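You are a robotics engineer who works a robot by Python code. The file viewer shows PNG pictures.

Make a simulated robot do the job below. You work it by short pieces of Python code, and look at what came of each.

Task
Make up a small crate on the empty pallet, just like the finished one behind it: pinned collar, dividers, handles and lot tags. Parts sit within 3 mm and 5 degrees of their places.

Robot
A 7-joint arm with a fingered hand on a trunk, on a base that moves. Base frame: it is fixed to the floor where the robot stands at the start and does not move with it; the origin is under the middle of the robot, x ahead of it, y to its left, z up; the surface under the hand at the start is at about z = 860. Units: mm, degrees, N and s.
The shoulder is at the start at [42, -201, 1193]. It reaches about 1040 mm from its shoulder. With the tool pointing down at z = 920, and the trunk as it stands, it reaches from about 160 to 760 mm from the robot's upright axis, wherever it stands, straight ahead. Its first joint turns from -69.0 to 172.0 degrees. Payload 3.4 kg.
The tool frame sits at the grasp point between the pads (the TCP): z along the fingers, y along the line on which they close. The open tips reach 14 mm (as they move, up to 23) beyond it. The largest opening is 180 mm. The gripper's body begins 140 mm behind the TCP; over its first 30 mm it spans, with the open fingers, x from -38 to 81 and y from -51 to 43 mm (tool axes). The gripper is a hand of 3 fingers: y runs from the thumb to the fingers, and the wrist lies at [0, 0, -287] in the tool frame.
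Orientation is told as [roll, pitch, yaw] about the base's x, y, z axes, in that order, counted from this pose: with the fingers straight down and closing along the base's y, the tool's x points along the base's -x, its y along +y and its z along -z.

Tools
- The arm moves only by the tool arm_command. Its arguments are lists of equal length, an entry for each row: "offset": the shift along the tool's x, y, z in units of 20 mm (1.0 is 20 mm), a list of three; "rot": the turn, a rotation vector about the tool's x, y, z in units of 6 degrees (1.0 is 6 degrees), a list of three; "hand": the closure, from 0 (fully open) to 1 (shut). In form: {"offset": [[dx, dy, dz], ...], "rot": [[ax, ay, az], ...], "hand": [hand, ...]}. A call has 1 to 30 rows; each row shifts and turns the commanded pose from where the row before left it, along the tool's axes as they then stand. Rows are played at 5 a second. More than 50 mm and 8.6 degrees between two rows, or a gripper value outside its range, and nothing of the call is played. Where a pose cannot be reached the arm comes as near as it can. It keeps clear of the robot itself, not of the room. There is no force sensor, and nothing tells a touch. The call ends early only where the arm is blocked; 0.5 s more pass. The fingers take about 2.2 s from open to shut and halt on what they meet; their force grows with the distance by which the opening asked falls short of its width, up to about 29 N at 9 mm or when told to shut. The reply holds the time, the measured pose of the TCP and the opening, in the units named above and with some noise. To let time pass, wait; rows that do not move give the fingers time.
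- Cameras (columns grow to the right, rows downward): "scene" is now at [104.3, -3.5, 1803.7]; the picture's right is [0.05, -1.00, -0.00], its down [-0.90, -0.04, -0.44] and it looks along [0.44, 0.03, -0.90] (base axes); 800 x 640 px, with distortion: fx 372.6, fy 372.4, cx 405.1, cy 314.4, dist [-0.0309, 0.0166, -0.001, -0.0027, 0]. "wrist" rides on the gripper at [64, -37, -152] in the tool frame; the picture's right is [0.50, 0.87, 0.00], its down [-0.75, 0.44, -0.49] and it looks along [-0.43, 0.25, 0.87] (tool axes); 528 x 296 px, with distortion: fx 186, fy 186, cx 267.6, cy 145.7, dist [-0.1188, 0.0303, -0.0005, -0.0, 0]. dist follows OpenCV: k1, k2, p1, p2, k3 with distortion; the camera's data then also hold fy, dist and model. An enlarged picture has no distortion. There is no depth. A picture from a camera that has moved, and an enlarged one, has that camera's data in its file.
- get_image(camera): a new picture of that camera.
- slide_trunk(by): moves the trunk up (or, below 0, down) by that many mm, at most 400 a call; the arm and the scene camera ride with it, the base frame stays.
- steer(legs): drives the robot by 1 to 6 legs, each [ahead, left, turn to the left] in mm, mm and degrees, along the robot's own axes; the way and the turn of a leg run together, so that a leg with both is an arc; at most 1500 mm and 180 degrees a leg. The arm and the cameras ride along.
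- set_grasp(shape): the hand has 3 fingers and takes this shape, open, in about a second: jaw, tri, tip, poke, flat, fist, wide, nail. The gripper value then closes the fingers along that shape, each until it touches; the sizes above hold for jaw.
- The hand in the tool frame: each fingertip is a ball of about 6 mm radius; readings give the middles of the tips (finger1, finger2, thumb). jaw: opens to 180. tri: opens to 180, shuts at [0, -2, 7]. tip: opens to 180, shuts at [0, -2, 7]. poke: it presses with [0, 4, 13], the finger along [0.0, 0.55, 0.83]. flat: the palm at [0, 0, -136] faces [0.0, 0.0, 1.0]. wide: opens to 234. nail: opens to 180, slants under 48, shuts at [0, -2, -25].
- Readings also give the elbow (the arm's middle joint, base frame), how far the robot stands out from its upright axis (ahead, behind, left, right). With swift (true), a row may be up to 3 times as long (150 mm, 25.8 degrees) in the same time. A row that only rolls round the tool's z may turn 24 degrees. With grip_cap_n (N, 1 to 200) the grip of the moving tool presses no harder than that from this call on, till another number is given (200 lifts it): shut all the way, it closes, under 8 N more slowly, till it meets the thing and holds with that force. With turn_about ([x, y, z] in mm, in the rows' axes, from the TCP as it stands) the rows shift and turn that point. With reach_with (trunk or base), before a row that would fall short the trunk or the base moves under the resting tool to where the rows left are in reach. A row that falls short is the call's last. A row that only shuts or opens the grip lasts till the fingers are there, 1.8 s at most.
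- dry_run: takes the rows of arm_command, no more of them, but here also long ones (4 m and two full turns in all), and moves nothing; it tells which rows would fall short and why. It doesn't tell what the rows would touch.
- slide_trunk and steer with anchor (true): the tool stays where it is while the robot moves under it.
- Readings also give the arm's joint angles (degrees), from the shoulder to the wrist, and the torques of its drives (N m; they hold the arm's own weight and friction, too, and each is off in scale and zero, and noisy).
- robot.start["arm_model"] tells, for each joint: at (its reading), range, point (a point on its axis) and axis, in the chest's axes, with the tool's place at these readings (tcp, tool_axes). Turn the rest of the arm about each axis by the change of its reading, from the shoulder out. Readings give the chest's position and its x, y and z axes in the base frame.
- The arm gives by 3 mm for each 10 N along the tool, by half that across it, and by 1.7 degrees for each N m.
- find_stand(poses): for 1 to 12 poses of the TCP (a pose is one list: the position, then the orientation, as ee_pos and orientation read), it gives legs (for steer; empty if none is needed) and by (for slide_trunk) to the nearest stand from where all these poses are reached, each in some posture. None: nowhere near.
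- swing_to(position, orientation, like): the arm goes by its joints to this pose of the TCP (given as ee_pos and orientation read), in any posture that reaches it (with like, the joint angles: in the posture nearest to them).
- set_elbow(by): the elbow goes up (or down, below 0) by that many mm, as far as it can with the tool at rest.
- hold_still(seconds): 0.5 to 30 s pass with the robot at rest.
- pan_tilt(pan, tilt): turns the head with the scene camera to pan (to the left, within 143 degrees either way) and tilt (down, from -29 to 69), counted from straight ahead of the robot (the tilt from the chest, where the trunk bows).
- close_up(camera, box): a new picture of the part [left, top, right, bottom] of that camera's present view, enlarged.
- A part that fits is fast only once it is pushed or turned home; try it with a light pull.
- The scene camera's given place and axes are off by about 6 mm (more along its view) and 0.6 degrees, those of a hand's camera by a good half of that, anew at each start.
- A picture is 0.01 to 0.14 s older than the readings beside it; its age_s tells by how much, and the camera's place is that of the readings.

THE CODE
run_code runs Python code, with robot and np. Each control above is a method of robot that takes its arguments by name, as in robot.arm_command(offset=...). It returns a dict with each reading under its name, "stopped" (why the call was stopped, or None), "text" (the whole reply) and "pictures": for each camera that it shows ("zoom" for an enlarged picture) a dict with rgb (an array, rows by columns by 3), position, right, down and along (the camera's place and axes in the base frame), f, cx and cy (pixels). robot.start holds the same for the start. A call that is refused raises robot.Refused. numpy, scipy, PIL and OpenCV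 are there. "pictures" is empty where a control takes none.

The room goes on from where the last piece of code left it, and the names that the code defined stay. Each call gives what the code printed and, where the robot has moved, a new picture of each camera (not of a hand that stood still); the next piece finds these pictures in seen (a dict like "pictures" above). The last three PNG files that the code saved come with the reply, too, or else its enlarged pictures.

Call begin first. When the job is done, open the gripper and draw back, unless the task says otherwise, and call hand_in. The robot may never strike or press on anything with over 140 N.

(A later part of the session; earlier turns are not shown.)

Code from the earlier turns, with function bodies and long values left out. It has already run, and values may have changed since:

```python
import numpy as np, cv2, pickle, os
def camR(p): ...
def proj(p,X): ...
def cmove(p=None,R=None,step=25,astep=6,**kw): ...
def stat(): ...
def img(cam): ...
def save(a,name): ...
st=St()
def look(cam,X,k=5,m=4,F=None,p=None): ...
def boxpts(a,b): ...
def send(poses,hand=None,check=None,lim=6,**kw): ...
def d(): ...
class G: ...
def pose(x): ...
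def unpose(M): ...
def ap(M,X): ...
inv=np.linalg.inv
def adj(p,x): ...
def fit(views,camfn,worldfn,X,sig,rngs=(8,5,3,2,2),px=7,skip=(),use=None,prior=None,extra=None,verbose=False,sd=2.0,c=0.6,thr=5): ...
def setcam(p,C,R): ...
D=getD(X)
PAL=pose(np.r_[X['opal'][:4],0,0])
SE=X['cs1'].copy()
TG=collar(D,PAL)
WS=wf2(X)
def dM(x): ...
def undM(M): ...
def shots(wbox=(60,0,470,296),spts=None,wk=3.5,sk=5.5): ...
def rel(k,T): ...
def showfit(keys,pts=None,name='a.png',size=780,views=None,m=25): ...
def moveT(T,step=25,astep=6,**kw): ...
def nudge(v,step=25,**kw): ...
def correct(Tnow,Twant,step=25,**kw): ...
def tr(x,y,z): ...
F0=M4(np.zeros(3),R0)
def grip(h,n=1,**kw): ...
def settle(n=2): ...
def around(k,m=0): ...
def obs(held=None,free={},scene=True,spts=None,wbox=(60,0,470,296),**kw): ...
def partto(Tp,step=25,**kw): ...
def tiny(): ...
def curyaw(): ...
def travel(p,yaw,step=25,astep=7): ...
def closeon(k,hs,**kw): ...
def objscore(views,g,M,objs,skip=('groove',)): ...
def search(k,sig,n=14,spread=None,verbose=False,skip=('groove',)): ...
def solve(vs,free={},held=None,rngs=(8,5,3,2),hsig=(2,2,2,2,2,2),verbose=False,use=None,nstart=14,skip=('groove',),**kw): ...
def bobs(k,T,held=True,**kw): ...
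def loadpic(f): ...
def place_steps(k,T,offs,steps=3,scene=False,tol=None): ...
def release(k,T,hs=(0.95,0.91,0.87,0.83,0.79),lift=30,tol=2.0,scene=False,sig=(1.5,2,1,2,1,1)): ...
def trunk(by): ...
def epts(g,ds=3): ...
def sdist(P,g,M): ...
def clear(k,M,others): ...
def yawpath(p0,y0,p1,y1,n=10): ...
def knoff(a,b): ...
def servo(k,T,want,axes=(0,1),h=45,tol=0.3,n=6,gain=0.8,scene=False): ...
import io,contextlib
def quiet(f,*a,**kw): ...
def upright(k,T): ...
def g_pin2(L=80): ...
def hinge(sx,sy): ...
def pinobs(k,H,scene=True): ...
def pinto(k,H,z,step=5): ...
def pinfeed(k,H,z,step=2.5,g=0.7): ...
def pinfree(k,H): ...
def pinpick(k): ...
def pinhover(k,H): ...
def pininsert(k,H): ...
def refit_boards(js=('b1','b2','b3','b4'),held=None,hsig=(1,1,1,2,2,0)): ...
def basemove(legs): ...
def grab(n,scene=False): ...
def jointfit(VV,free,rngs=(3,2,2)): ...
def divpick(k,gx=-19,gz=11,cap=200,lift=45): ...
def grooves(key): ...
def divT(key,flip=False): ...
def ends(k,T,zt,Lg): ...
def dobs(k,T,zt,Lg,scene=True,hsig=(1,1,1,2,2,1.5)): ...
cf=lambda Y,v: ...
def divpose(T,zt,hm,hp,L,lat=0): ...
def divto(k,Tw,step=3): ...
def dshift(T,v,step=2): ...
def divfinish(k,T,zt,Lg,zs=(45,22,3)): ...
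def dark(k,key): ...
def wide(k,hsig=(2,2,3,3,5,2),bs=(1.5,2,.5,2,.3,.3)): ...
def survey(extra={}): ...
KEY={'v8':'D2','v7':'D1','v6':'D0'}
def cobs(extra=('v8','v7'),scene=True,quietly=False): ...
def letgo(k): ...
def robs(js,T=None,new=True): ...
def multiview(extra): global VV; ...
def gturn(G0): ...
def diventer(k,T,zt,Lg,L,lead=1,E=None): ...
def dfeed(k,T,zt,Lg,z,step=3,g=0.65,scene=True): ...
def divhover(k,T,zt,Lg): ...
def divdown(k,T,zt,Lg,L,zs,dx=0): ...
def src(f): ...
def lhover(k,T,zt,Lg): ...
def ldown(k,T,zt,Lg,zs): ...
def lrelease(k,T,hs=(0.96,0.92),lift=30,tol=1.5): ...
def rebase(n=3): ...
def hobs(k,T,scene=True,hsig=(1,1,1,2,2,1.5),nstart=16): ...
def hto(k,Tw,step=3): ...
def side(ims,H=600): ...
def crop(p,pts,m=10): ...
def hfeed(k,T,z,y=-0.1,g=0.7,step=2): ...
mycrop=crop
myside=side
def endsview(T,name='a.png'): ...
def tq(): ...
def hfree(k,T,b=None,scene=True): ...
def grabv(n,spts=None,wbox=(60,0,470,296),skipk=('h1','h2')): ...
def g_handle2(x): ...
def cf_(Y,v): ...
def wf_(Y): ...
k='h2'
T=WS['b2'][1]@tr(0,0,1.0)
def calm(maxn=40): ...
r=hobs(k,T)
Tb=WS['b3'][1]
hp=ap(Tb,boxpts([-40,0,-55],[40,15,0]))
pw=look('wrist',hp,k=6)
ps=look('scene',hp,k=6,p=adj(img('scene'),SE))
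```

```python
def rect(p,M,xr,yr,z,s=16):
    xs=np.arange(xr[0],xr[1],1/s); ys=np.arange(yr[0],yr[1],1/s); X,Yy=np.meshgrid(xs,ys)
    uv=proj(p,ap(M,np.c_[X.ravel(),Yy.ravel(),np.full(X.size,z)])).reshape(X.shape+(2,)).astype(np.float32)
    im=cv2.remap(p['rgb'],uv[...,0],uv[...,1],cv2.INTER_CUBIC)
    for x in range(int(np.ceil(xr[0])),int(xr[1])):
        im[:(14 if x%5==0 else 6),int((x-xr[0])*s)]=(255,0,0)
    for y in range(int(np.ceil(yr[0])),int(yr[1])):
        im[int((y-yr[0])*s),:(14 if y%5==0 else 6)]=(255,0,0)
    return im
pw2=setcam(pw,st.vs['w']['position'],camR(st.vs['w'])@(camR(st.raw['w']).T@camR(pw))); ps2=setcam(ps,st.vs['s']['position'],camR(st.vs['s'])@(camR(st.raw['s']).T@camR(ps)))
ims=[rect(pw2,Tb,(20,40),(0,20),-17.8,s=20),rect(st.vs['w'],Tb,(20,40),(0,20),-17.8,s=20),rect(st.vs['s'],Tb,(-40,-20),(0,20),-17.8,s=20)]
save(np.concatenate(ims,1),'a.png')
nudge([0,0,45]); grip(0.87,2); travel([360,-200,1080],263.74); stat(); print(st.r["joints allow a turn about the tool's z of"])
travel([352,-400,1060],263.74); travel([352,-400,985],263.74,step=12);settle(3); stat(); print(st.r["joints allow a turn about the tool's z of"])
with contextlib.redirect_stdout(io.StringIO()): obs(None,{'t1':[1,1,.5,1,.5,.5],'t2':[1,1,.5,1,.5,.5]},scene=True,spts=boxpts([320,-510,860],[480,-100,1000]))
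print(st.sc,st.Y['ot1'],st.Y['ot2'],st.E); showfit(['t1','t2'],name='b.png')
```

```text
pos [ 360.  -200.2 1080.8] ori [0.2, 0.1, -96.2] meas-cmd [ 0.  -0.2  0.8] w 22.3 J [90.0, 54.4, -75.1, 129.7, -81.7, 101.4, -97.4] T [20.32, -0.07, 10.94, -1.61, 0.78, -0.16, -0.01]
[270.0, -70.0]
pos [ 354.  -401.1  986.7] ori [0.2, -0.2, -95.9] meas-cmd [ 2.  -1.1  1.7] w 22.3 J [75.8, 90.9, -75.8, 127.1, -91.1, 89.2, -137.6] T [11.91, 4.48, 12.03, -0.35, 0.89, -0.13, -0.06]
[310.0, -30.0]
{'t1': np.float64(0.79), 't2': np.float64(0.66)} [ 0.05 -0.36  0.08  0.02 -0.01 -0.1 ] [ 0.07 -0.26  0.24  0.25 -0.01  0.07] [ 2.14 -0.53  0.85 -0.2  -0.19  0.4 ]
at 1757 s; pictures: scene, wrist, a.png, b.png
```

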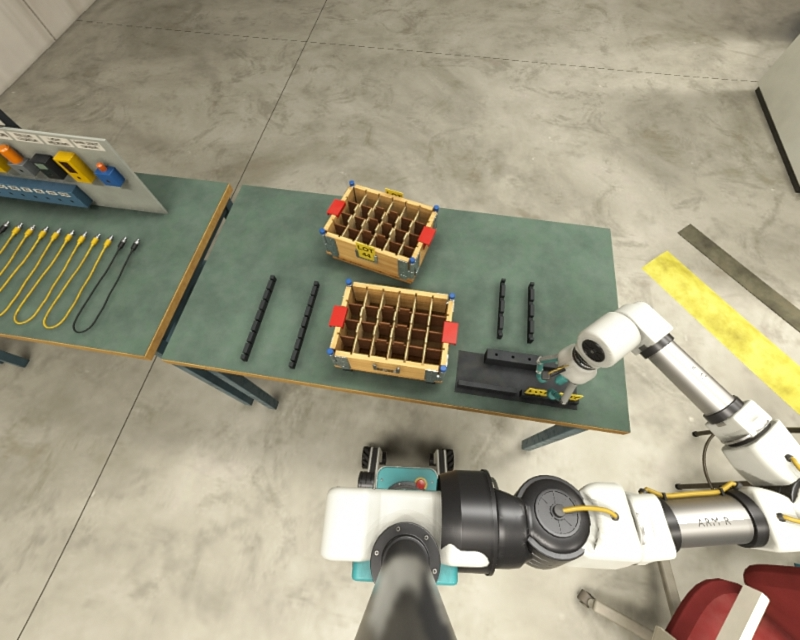

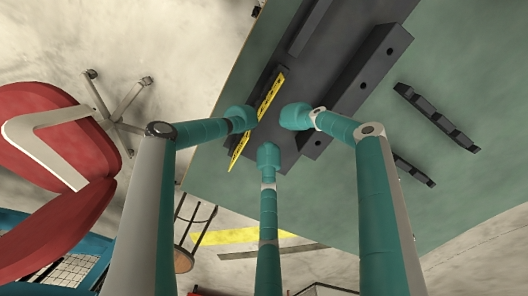

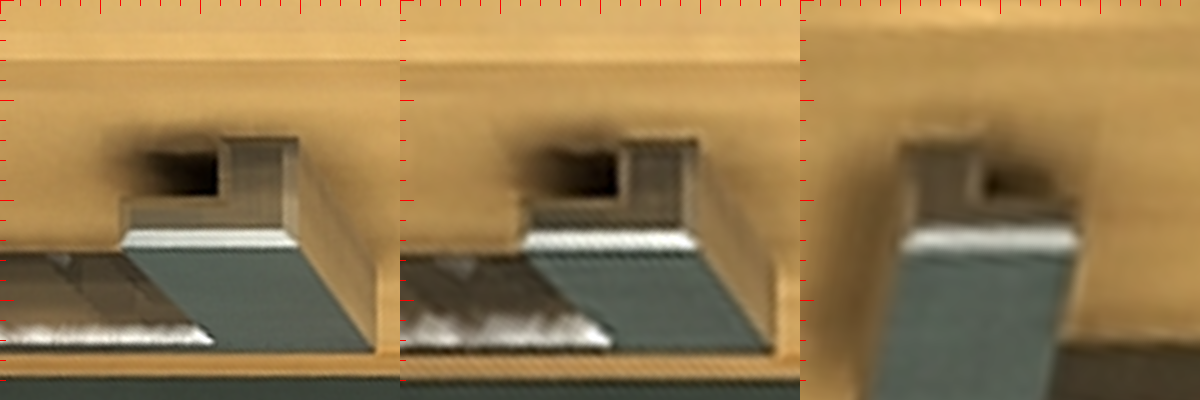

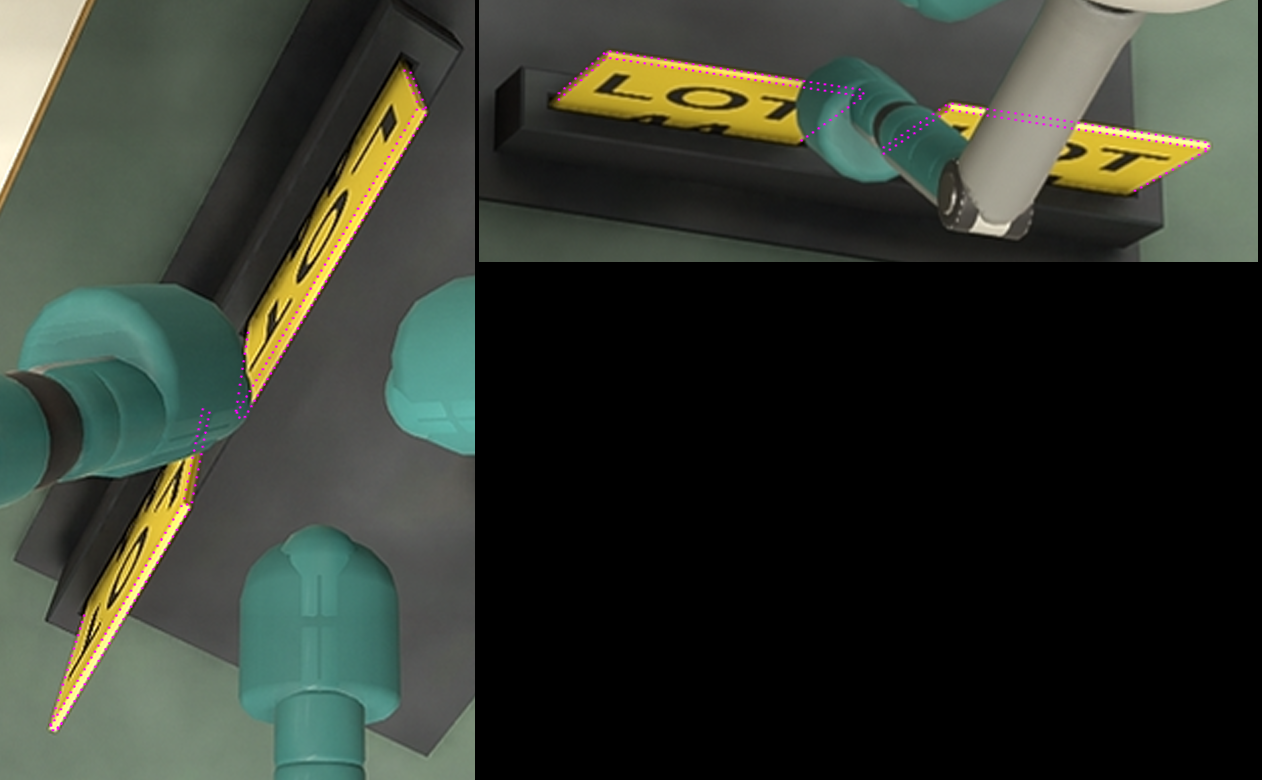

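```python
R180=pose([0,0,0,180])
for j in('t1','t2'): WS[j]=(WS[j][0],WS[j][1]@R180)
KEY.update({'t1':'TF','t2':'TN'})
for j in('TN','TF'): TG[j]=TG[j]@R180
def tagpick(k,gz=0.0,gy=1.5):
    GR=tr(0,gy,gz)@F0; Tg=pose(unpose(WS[k][1])[:4])@GR
    moveT(tr(0,0,25)@Tg,step=10); settle(); rebase()
    quiet(obs,None,{},scene=False); e=undM(inv(Tg)@st.T); print('hover',e,st.info['med'],objscore(st.vs,*WS[k],list(WS.values()))); assert np.abs(e[:2]).max()<4
    correct(st.T,Tg,step=5); settle(); quiet(obs,None,{},scene=False); e=undM(inv(Tg)@st.T); print('at',e)
    if np.abs(e[:3]).max()>0.7: correct(st.T,Tg,step=1); settle()
    grip(0.93,2,grip_cap_n=200); grip(1.0,1); w,f=grip(1.0,4); print('closed',w,f.tolist())
    st.G=inv(GR); nudge([0,0,45],step=3); settle()
    obs(k,hsig=(1.5,1.5,1.5,4,3,3),nstart=24,spts=np.r_[around(k),ap(PAL,boxpts([-112,-152,0],[0,-100,95]))]); print(st.r['fingertips'])
k='t1'
try: tagpick(k)
finally: showfit([k],m=60,size=700)
```

```text
rebased [ 2.33 -0.95  1.  ]

hover [ -0.24   2.22 -25.62  -0.19  -0.16  -0.45] 0.19789806830696555 0.817815504299527

at [ 0.34 -0.09 -0.22 -0.25 -0.13 -0.02]
closed 2.1 [[2.5, 3.1, 6.1], [-4.1, 2.9, 6.6], [0.7, -4.7, 4.9]]
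fit med 0.26 inl 0.90 true-cmd [-0.16  0.83 -0.35 -0.34 -0.34  0.59] {'t1': ' w:n63/inl0.97 s:n48/inl0.83'}
  score {'t1': np.float64(0.71)}
  G [-0.39 -0.07 -0.96  4.97  1.34  1.26]
[[2.5, 3.1, 6.1], [-4.1, 2.9, 6.6], [0.7, -4.7, 4.9]]
at 1771 s; pictures: scene, wrist, a.png
```

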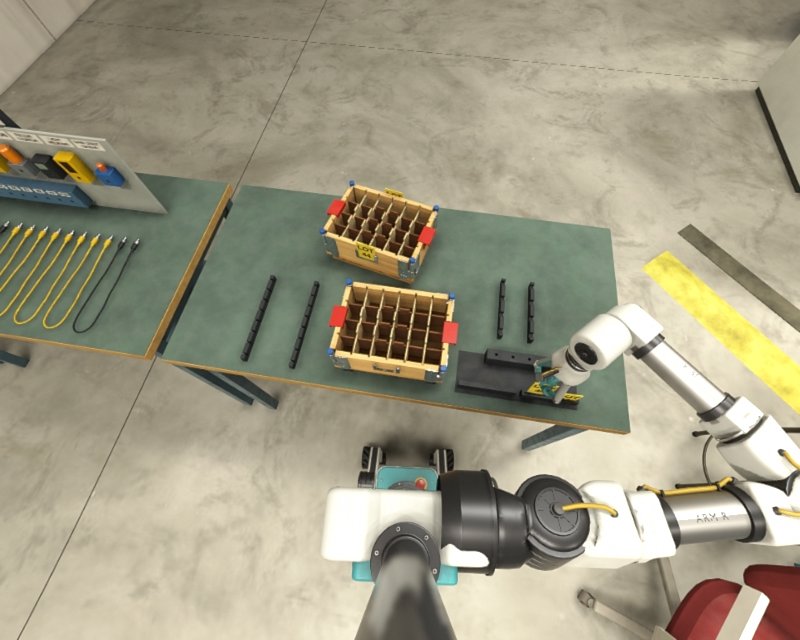

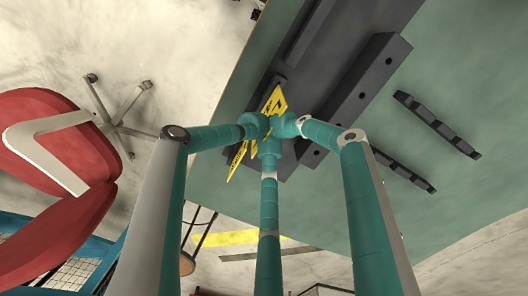

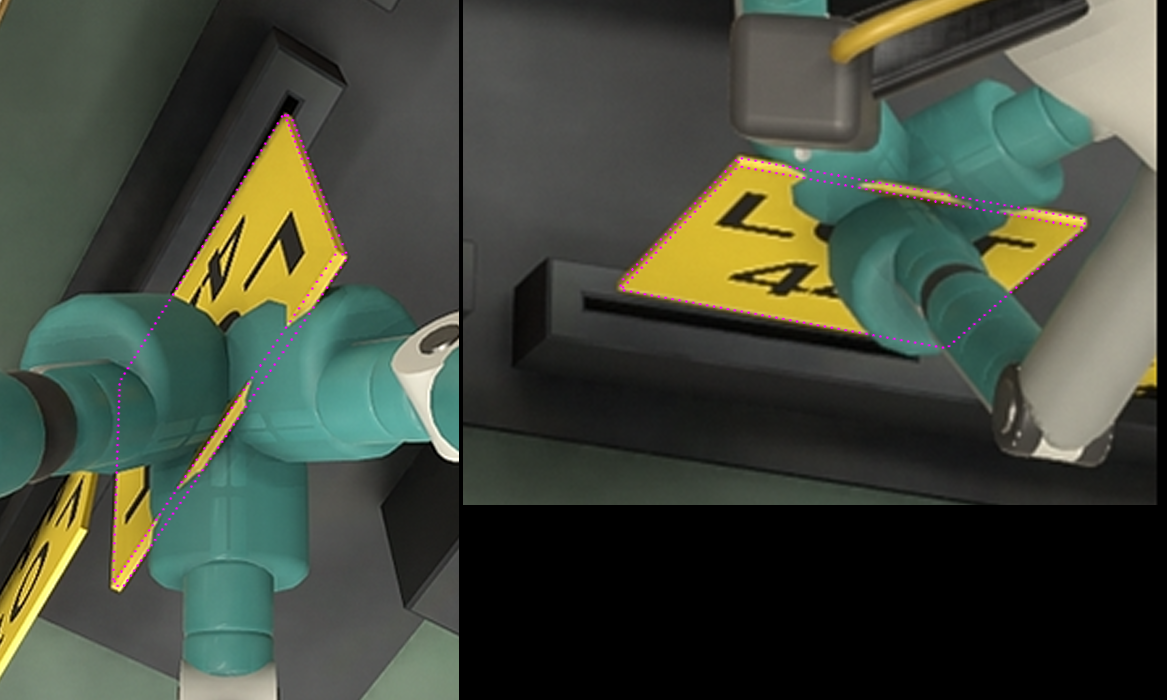

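```python
b='b4'; T=WS[b][1]@tr(0,8.5,19.05+0.3)@R180; print(unpose(T),unpose(TG['TF']))
TH=D['tH']
def tobs(k,T,scene=True,hsig=(1,1,1,3,2,2),nstart=18,pr=True):
    vs=shots((60,0,470,296),ap(inv(st.B),np.r_[ap(T,boxpts([-110,-20,-80],[110,90,0])),around(k)]) if scene else None,wk=4.5); st.raw=vs
    with contextlib.redirect_stdout(io.StringIO()): solve(vs,{},k,hsig=hsig,nstart=nstart)
    r=rel(k,T); B=ap(inv(T)@WS[k][1],[[-30,0,-TH],[30,0,-TH]]); c=B.mean(0)
    print('  top',r,'| bottom x %.2f y %.2f/%.2f'%(c[0],B[0,1],B[1,1]),'h/holder %.1f'%(c[2]+36.85),'| G',undM(st.G@F0).round(1),'sc',st.sc[k],'m%.2f'%st.info['med']); return r,B
nudge([0,0,1110-st.cp[2]],step=15); travel([480,-200,1110],173.74,step=18,astep=6); travel([612,-8,1110],83.74,step=18,astep=6)
partto(T@tr(0,-4,65),step=6,astep=2); settle(); rebase()
r,B=tobs(k,T,hsig=(1.5,1.5,1.5,4,3,3)); stat(); showfit([k,b],size=750,pts=ap(T,boxpts([-50,-15,-70],[50,25,70])))
```

```text
[ 605.34   -7.39 1014.72   83.63   -0.     -0.02] [ 604.72   -6.78 1014.73   83.74    0.      0.  ]
rebased [-1.63  1.21 -1.82]
  top [ 0.79 -3.   61.34 -0.6  -0.49 -0.37] | bottom x 1.35 y -3.51/-3.89 h/holder 31.7 | G [ 0.  -0.6  0.9  5.2  0.8  1.7] sc 0.74 m0.22
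pos [ 607.5   -7.  1077. ] ori [4.6, -1.4, 85.0] meas-cmd [0.   0.   0.07] w 2.0 J [92.8, 14.7, -82.4, 66.6, -87.1, 99.5, 58.0] T [32.67, 0.23, 13.23, -0.33, 0.93, -0.07, -0.02]
at 1786 s; pictures: scene, wrist, a.png
```

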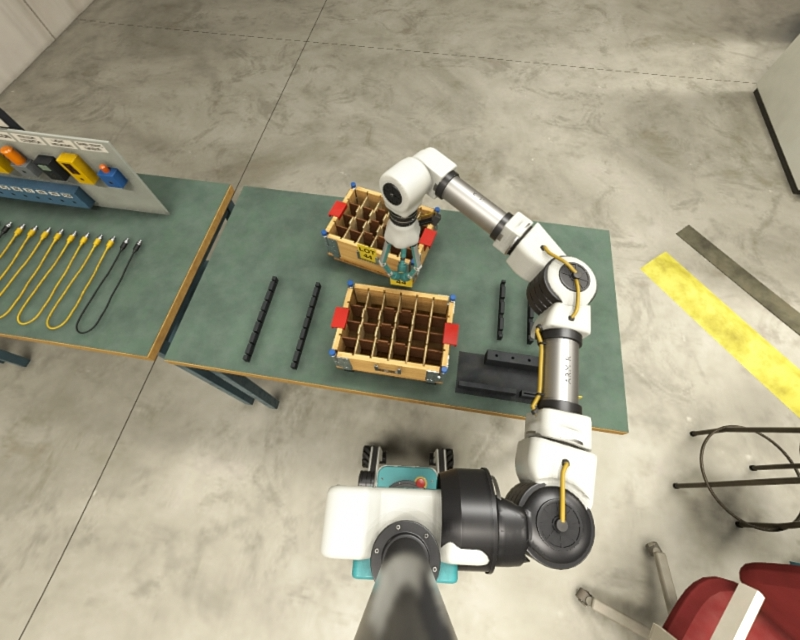

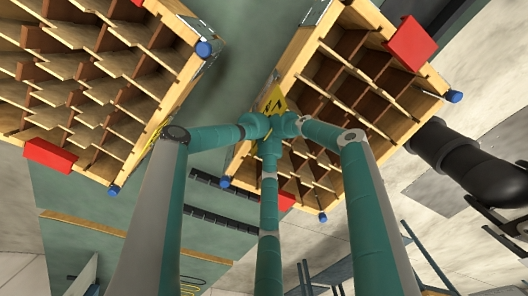

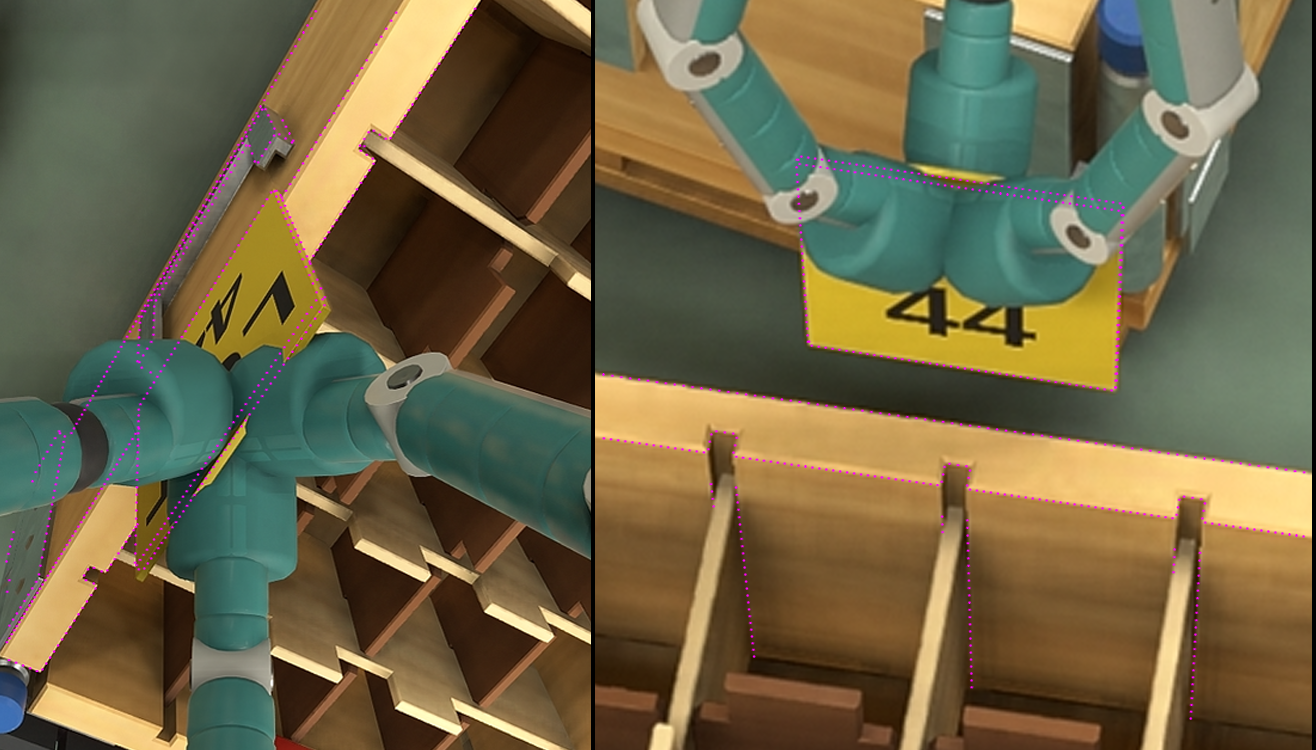

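```python
def g_tag2(x):
    g=G(); g.box((-x[0]/2,-x[2]/2,-x[1]),(x[0]/2,x[2]/2,0),n='tag'); return g.done()
vsx=dict(st.vs); M0=WS[k][1].copy(); res_=[]
for h0 in (63,64.5,66.5,68):
    for dz in (0,2):
        def wf_(Y): return dict(WS,**{k:(g_tag2(Y['x']),M0@dM(Y['h']))})
        Y,info=fit(vsx,lambda Y,v:(vsx[v]['position'],camR(vsx[v])),wf_,{'x':np.array([60,h0,1.6]),'h':np.array([0,0,dz,0,0,0.])},{'x':np.array([.5,4,.1]),'h':np.array([2,2,3,3,3,3.])},rngs=(6,4,3,2,2),px=4,use=lambda j:j==k)
        sc=objscore(vsx,*wf_(Y)[k],list(wf_(Y).values())); res_.append((sc,Y)); print(round(sc,3),Y['x'],Y['h'],round(info['med'],3),info['S']['x'])
Y=max(res_,key=lambda a:a[0])[1]; Wb=WS[k]; WS[k]=wf_(Y)[k]; showfit([k],size=750,m=15); WS[k]=Wb
```

```text
0.753 [59.95 65.44  1.62] [ 0.15  0.17 -0.96 -0.17  0.15 -0.08] 0.108 [0.28 0.95 0.09]
0.859 [60.04 69.5   1.62] [ 0.21  0.25  3.14 -0.22  0.16  0.01] 0.168 [0.27 0.8  0.08]
0.754 [59.95 65.56  1.62] [ 0.11  0.14 -0.86 -0.14  0.11 -0.08] 0.114 [0.27 0.94 0.09]
0.855 [60.04 69.55  1.62] [ 0.19  0.24  3.19 -0.21  0.15  0.01] 0.16 [0.27 0.81 0.08]
0.75 [59.95 65.72  1.61] [ 0.05  0.06 -0.69 -0.06  0.05 -0.03] 0.162 [0.27 0.94 0.09]
0.873 [60.02 69.66  1.61] [ 0.16  0.21  3.27 -0.18  0.13  0.01] 0.166 [0.27 0.81 0.08]
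0.756 [59.93 65.82  1.61] [ 0.07  0.08 -0.62 -0.08  0.08 -0.07] 0.145 [0.27 0.95 0.09]
0.861 [60.01 69.73  1.61] [ 0.15  0.19  3.35 -0.16  0.12  0.01] 0.158 [0.27 0.82 0.08]
at 1786 s; pictures: a.png
```

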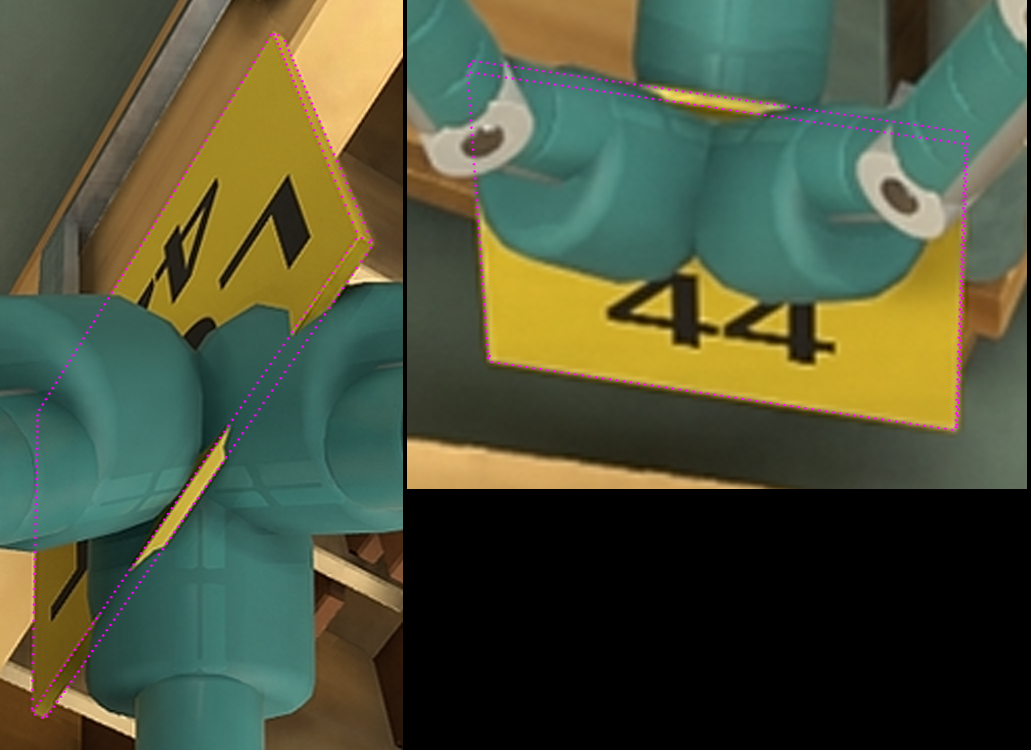

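```python
TH=70.0; gt=g_tag2([60,TH,1.6])
for j in('t1','t2','mTN','mTF'): WS[j]=(gt,WS[j][1])
dd=dM(Y['h']+np.array([0,0,0.3,0,0,0])); WS[k]=(gt,M0@dd); st.G=st.G@dd
def tpose(T,h,y,tilt=0,x=0): 
    """bottom edge h above holder top, lateral y (+ toward board), top leaning outward by tilt"""
    return T@tr(x,y,-36.85+h)@dM(np.array([0,0,0,tilt,0,0.]))@tr(0,0,TH)
print(undM(inv(T)@tpose(T,3,0,1.0)))
r,B=tobs(k,T)
hto(k,tpose(T,22,-2.5,1.0)); r,B=tobs(k,T); assert B[:,1].max()<0 and st.sc[k]>0.6
hto(k,tpose(T,7,-1.5,1.0)); r,B=tobs(k,T)
hto(k,tpose(T,3.5,0.3,1.0),step=1.5); r,B=tobs(k,T)
showfit([k,b],size=750,pts=ap(T,boxpts([-40,-10,-50],[40,15,30])))
```

```text
[ 0.   -1.22 36.14  1.   -0.   -0.  ]
  top [ 0.84 -2.85 64.9  -0.7  -0.41 -0.35] | bottom x 1.34 y -3.52/-3.88 h/holder 31.8 | G [-0.1 -0.2 -2.6  5.3  0.9  1.7] sc 0.87 m0.22
  top [ 0.8  -3.93 55.63  1.25  0.11  0.12] | bottom x 0.66 y -2.47/-2.34 h/holder 22.5 | G [-0.1 -0.2 -2.7  5.3  0.9  1.7] sc 0.87 m0.22
  top [-0.29 -2.5  39.09  0.74  0.13  0.07] | bottom x -0.45 y -1.63/-1.56 h/holder 5.9 | G [-0.2 -0.1 -2.5  5.4  1.1  1.7] sc 0.83 m0.22
  top [-0.38 -1.16 36.79  1.24  0.19 -0.04] | bottom x -0.61 y 0.37/0.33 h/holder 3.7 | G [-0.3 -0.  -2.3  5.5  1.1  1.8] sc 0.82 m0.22
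at 1792 s; pictures: scene, wrist, a.png
```

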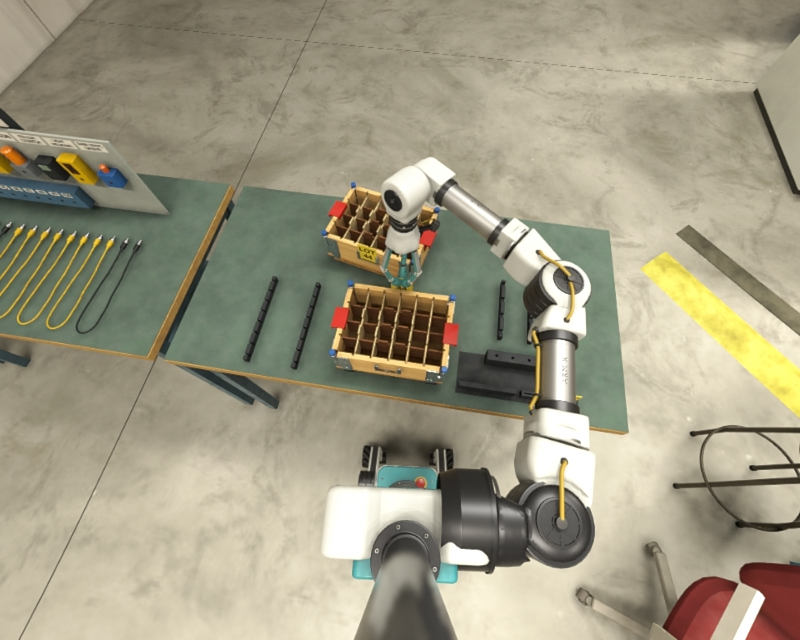

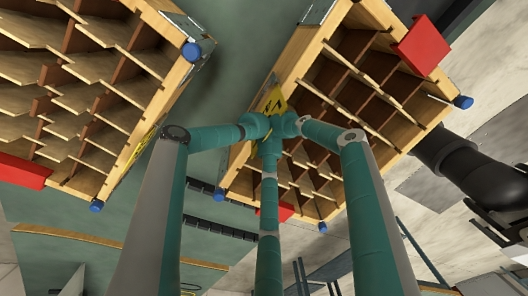

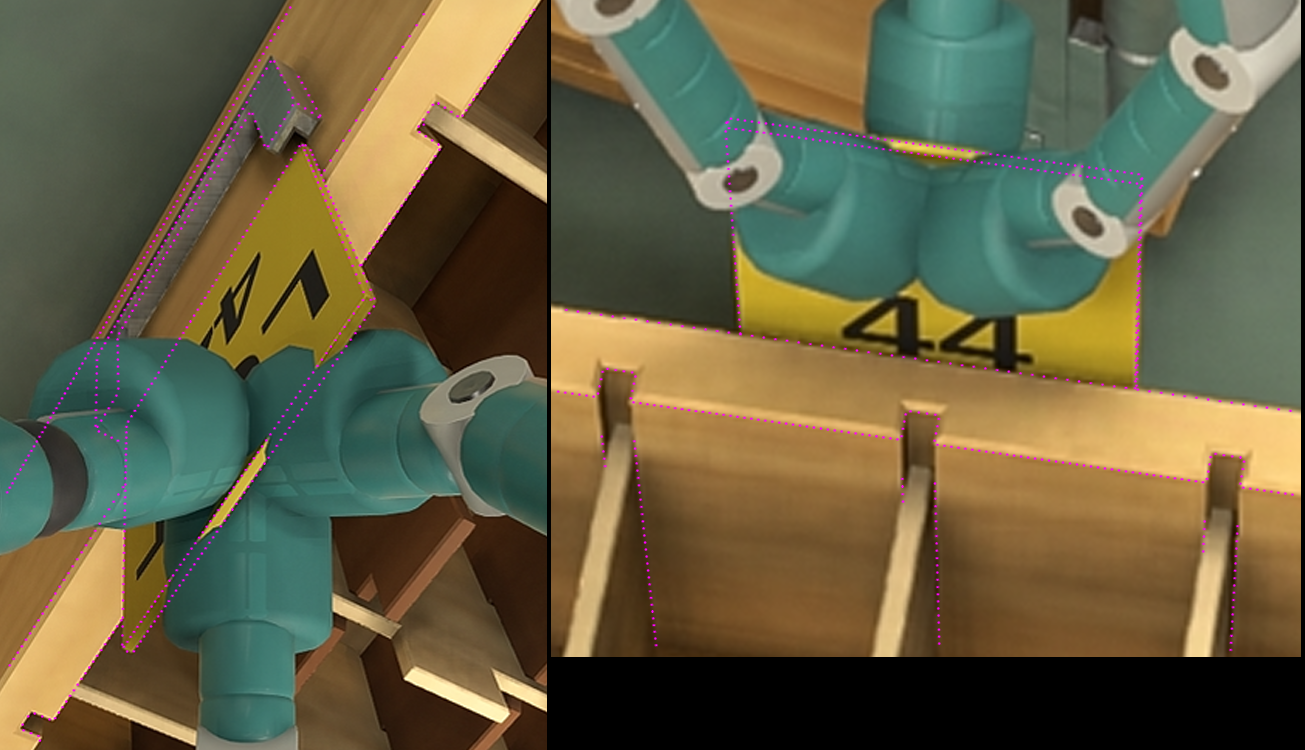

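```python
def tenter(k,T,B):
    for i in range(6):
        c=B.mean(0); h=c[2]+36.85
        if abs(c[0])<0.4 and B[:,1].min()>0.0 and 0.3<h<3.2: break
        dshift(T,[-0.8*c[0],0.8*(0.55-c[1]),0.8*(1.8-h)],step=1); r,B=tobs(k,T); assert st.sc[k]>0.6
    else: raise RuntimeError('not aligned')
    G0=st.G.copy()
    dshift(T,[-0.5*c[0],0.1,-h-4],step=1); r,B=tobs(k,T); dg=undM(inv(G0)@st.G); print('  turn',dg)
    assert B[:,2].max()+36.85<-2.3 and abs(dg[4])<1.0,'not entered'
    return r,B
try: r,B=tenter(k,T,B)
finally: showfit([k,b],size=750,pts=ap(T,boxpts([-40,-10,-50],[40,15,30])))
```

```text
top [ 0.32 -0.49 35.36  1.04  0.2  -0.1 ] | bottom x 0.08 y 0.83/0.73 h/holder 2.2 | G [-0.3  0.  -2.3  5.7  1.1  1.9] sc 0.83 m0.22
  top [-0.3  -0.45 29.23  0.97  0.21 -0.04] | bottom x -0.56 y 0.75/0.72 h/holder -3.9 | G [-0.3 -0.  -2.3  5.7  1.1  1.8] sc 0.8 m0.22
  turn [-0.06 -0.04  0.06 -0.08  0.01  0.07]
at 1796 s; pictures: scene, wrist, a.png
```

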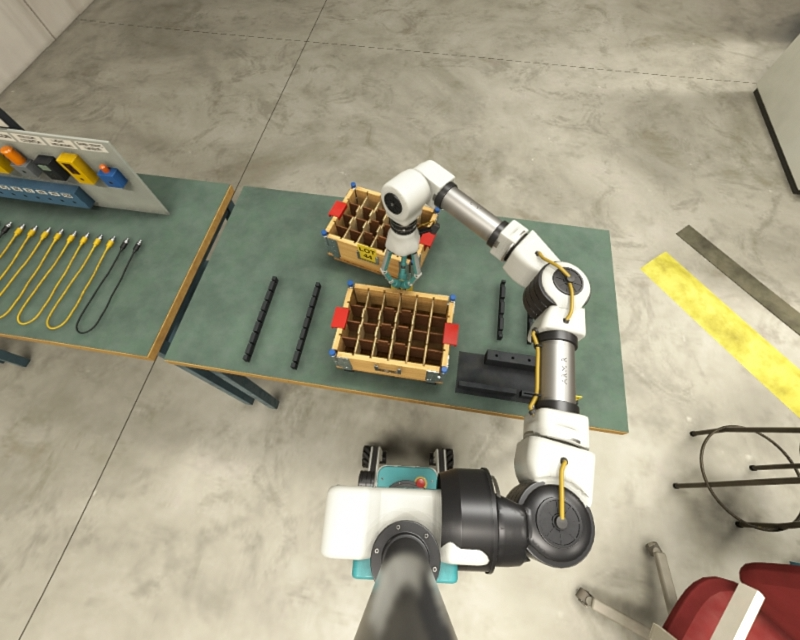

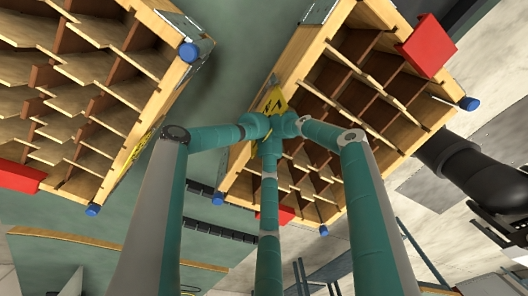

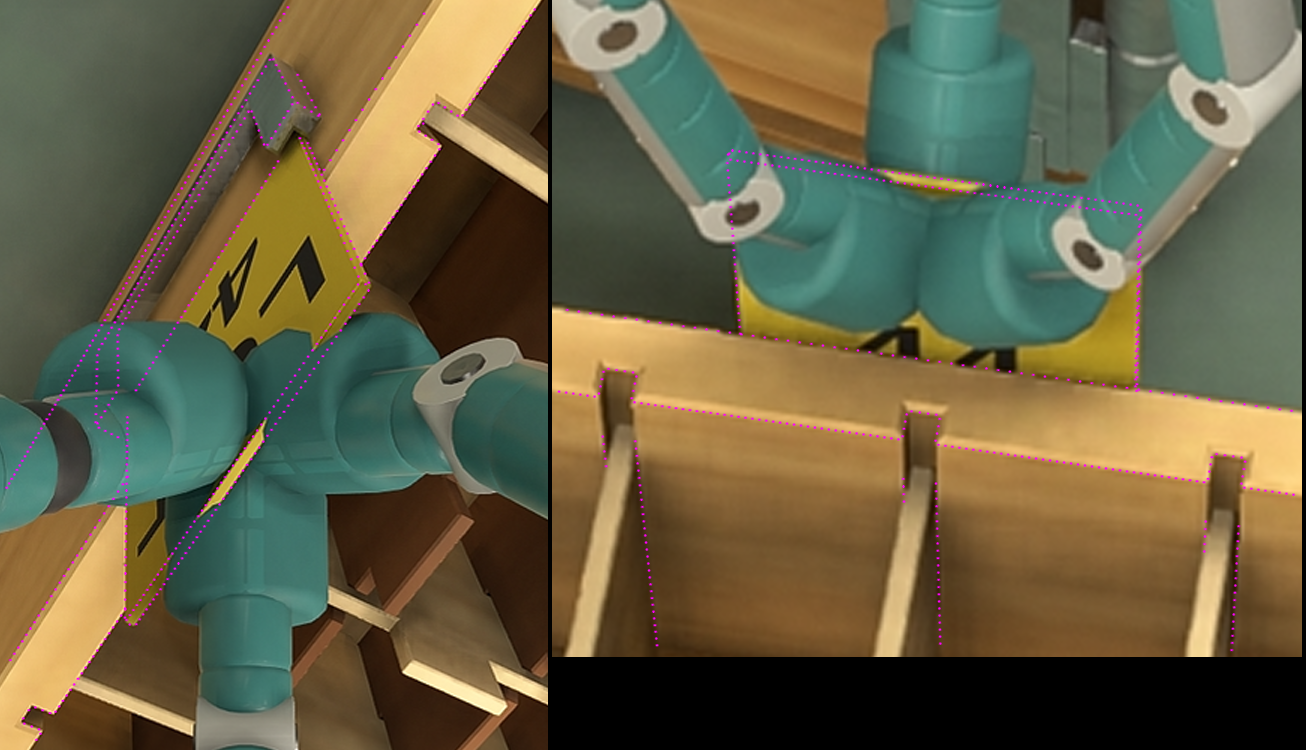

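```python
def tfeed(k,T,z,g=0.7,step=2.5,chk=True):
    r=rel(k,T); G0=st.G.copy(); Tw=T@dM(np.r_[r[:2]*(1-g),z,r[3:]*(1-g)])
    hto(k,Tw,step=step); r,B=tobs(k,T); dg=undM(inv(G0)@st.G)
    assert st.sc[k]>0.5,'poor fit'
    if chk: assert r[2]<z+1.8 and abs(dg[4])<1.2 and abs(dg[2])<1.2,'did not advance'
    return r
try:
    for z_ in (17,6,2): r=tfeed(k,T,z_)
    for i in range(2):
        dshift(T,[0,0,-2],step=1); r,B=tobs(k,T); print(tq(),d()[:3])
finally: showfit([k,b],size=750,pts=ap(T,boxpts([-40,-10,-70],[40,15,5])))
```

```text
top [ 0.69 -0.49 16.94  0.02  0.2  -0.  ] | bottom x 0.44 y -0.48/-0.48 h/holder -16.2 | G [-0.4  0.  -2.3  5.8  1.3  1.8] sc 0.82 m0.22
  top [ 0.12  0.61  6.08 -0.07  0.1  -0.17] | bottom x 0.00 y 0.61/0.43 h/holder -27.1 | G [-0.3  0.1 -2.3  5.9  1.2  2. ] sc 0.83 m0.22
  top [ 0.16  0.46  1.86 -0.05 -0.06 -0.2 ] | bottom x 0.23 y 0.50/0.29 h/holder -31.3 | G [-0.3  0.1 -2.3  5.9  1.1  2. ] sc 0.79 m0.22
  top [-0.05  0.07 -0.23  0.07 -0.12 -0.11] | bottom x 0.10 y 0.21/0.10 h/holder -33.4 | G [-0.1 -0.1 -2.4  5.8  1.   1.9] sc 0.79 m0.23
[32.76 -0.5  13.23  0.23] [ 0.47 -0.35 -0.08]
  top [ 0.02 -0.   -0.22  0.09  0.03 -0.07] | bottom x -0.01 y 0.15/0.07 h/holder -33.4 | G [-0.1  0.1 -2.9  5.7  1.2  1.9] sc 0.8 m0.23
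[30.46 -0.61 11.18 -0.11] [ 0.57 -0.25  1.42]
at 1804 s; pictures: scene, wrist, a.png
```

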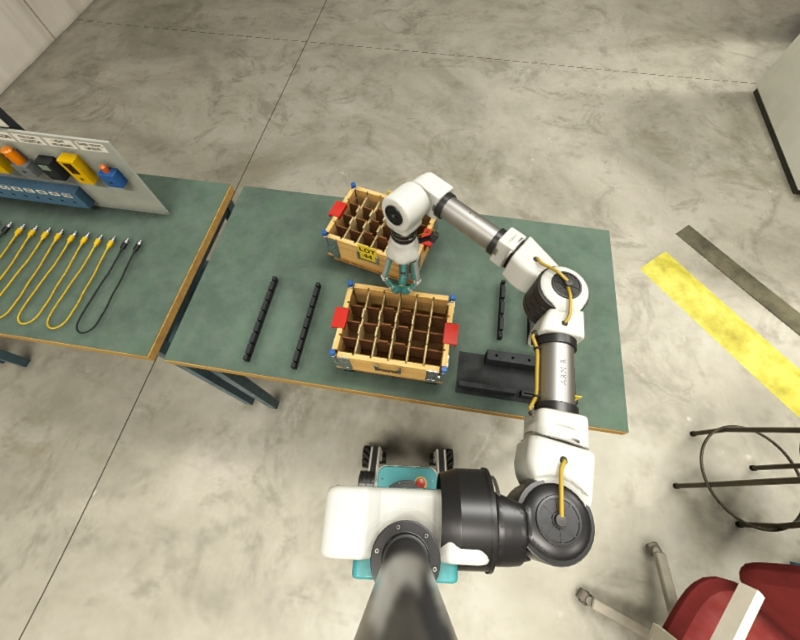

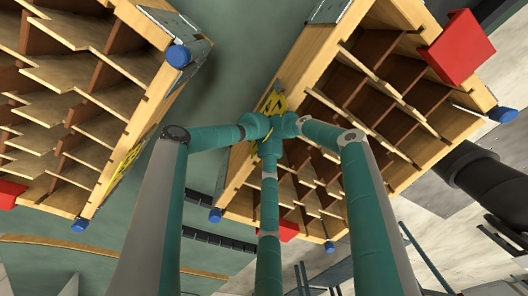

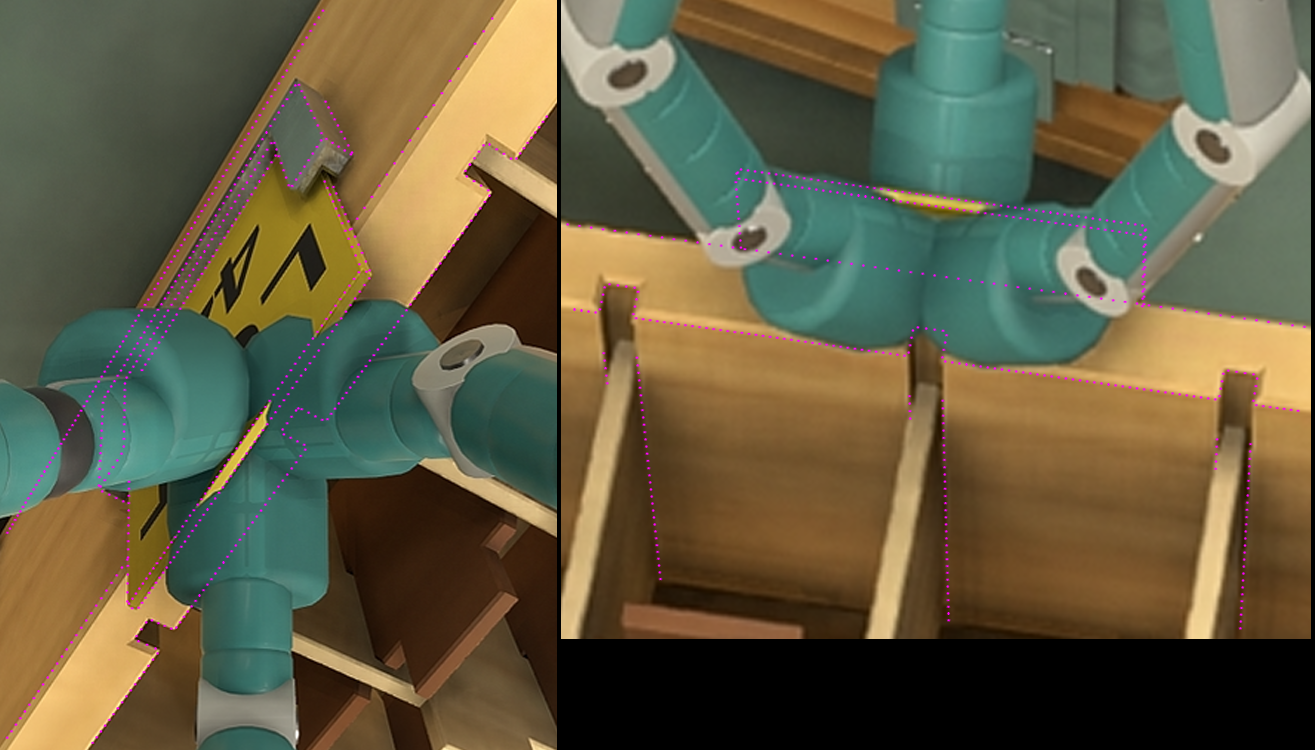

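```python
def trelease(k,T):
    dshift(T,[0,0,1.5],step=1)
    for h in (0.96,0.92,0.86): w,f=grip(h,2)
    settle(); sp=ap(T,boxpts([-110,-20,-80],[110,90,0]))
    quiet(obs,None,{k:[1,1,1,1.5,1,1]},scene=True,spts=sp); print('  opened',f.tolist(),rel(k,T),st.sc); assert np.abs(rel(k,T)[:3]).max()<2.2
    nudge([0,0,35],step=5); settle(); quiet(obs,None,{k:[1,1,1,1.5,1,1]},scene=True,spts=sp); print('  lifted',rel(k,T),'/TG',rel(k,TG[KEY[k]]),st.sc); assert np.abs(rel(k,T)[:3]).max()<2.2 and st.sc[k]>0.5
try: trelease(k,T)
finally: showfit([k,b],size=750,pts=ap(T,boxpts([-40,-10,-70],[40,15,5])))
```

```text
opened [[16.9, 8.4, 6.9], [-16.4, 8.9, 6.9], [-0.3, -19.0, 7.0]] [-0.03 -1.42 -0.25  1.33  0.01  0.34] {'t1': np.float64(0.94)}

  lifted [ 0.09 -1.42 -0.31  1.35  0.18  0.32] /TG [-0.45 -2.1  -0.33  1.35  0.15  0.21] {'t1': np.float64(0.88)}
at 1811 s; pictures: scene, wrist, a.png
```

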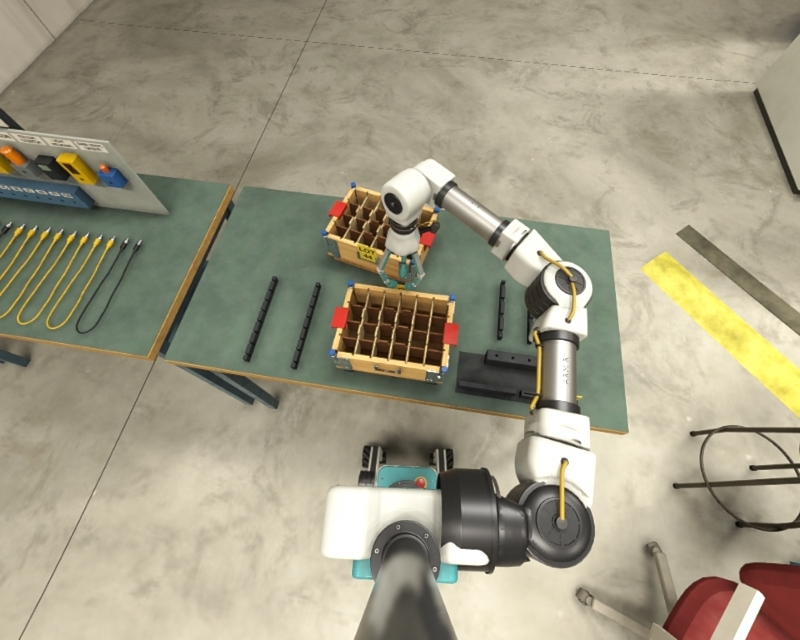

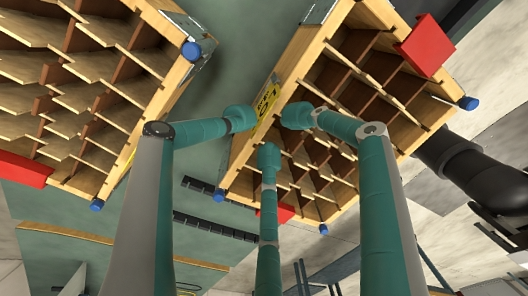

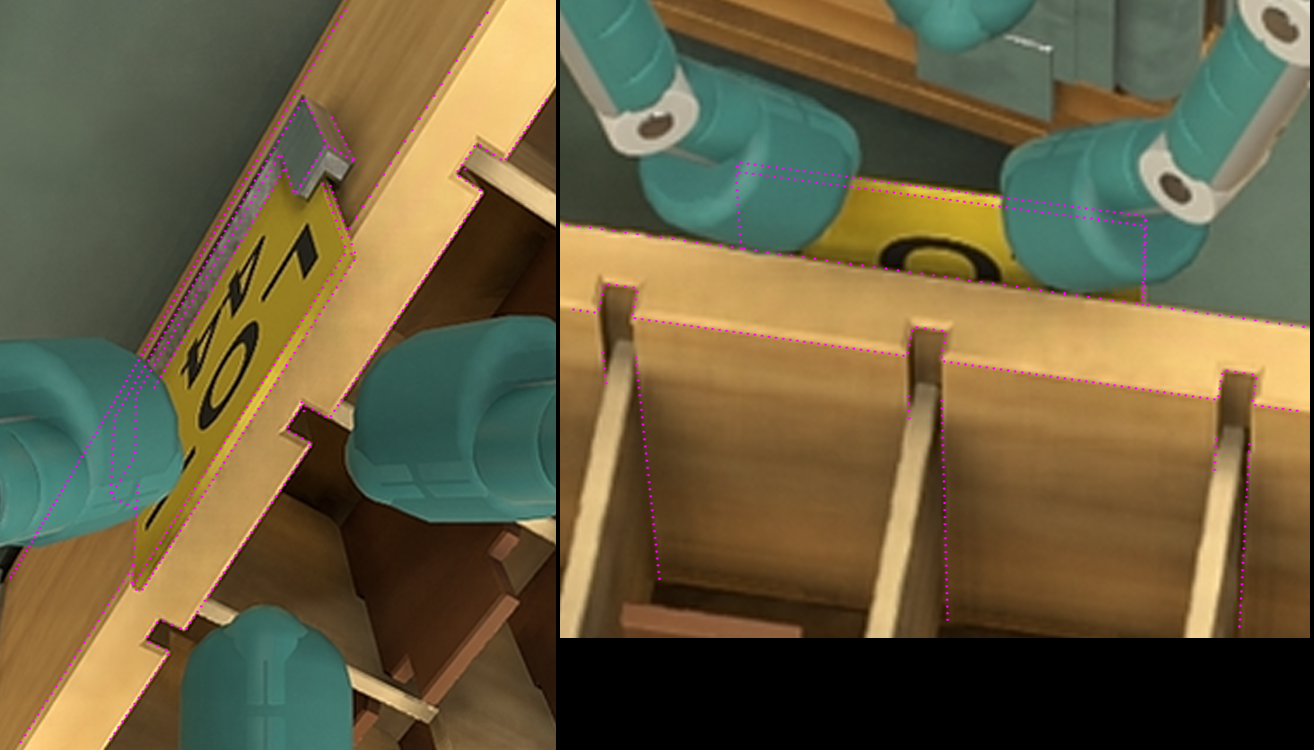

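```python
def ttip(k,T,ys=(11.0,12.6,13.6)):
    sp=ap(T,boxpts([-110,-20,-80],[110,90,0]))
    Tg=pose(unpose(T)[:4])@tr(0,4,1)@F0
    correct(st.T,tr(0,0,22)@Tg,step=6,astep=2); settle(); quiet(obs,None,{},scene=False); correct(st.T,Tg,step=5); settle(); quiet(obs,None,{},scene=False); print((inv(T)@st.T)[:3,3])
    for y in ys:
        dshift(T,[0,y-(inv(T)@st.T)[1,3],0],step=1.2)
        with contextlib.redirect_stdout(io.StringIO()): obs(None,{k:[1,1,.5,1.5,1,1]},scene=True,spts=sp,nstart=10)
        r=rel(k,T); print('  tool',(inv(T)@st.T)[:3,3],'tag',r,st.sc)
        if r[1]>0.45: break
    dshift(T,[0,-2,0],step=0.4); dshift(T,[0,-6,0],step=2); nudge([0,0,35],step=5); settle()
    quiet(obs,None,{k:[1,1,1,1.5,1,1]},scene=True,spts=sp); print('  lifted',rel(k,T),'/TG',rel(k,TG[KEY[k]]),st.sc)
try: ttip(k,T)
finally: showfit([k,b],size=650,pts=ap(T,boxpts([-40,-10,-70],[40,15,5])))
```

```text
[0.35 3.12 0.91]
  tool [ 0.57 11.92  1.55] tag [ 0.12 -1.06 -0.22  1.05  0.    0.36] {'t1': np.float64(0.66)}
  tool [ 0.54 11.86  1.59] tag [ 0.13 -1.12 -0.19  1.1   0.02  0.37] {'t1': np.float64(0.66)}
  tool [ 1.09 14.05  1.52] tag [ 0.27  0.56 -0.05  0.8  -0.07  0.04] {'t1': np.float64(0.53)}

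  lifted [ 0.14  1.32 -0.25  0.03 -0.15 -0.05] /TG [-0.39  0.64 -0.26  0.02 -0.17 -0.16] {'t1': np.float64(0.77)}
at 1828 s; pictures: scene, wrist, a.png
```

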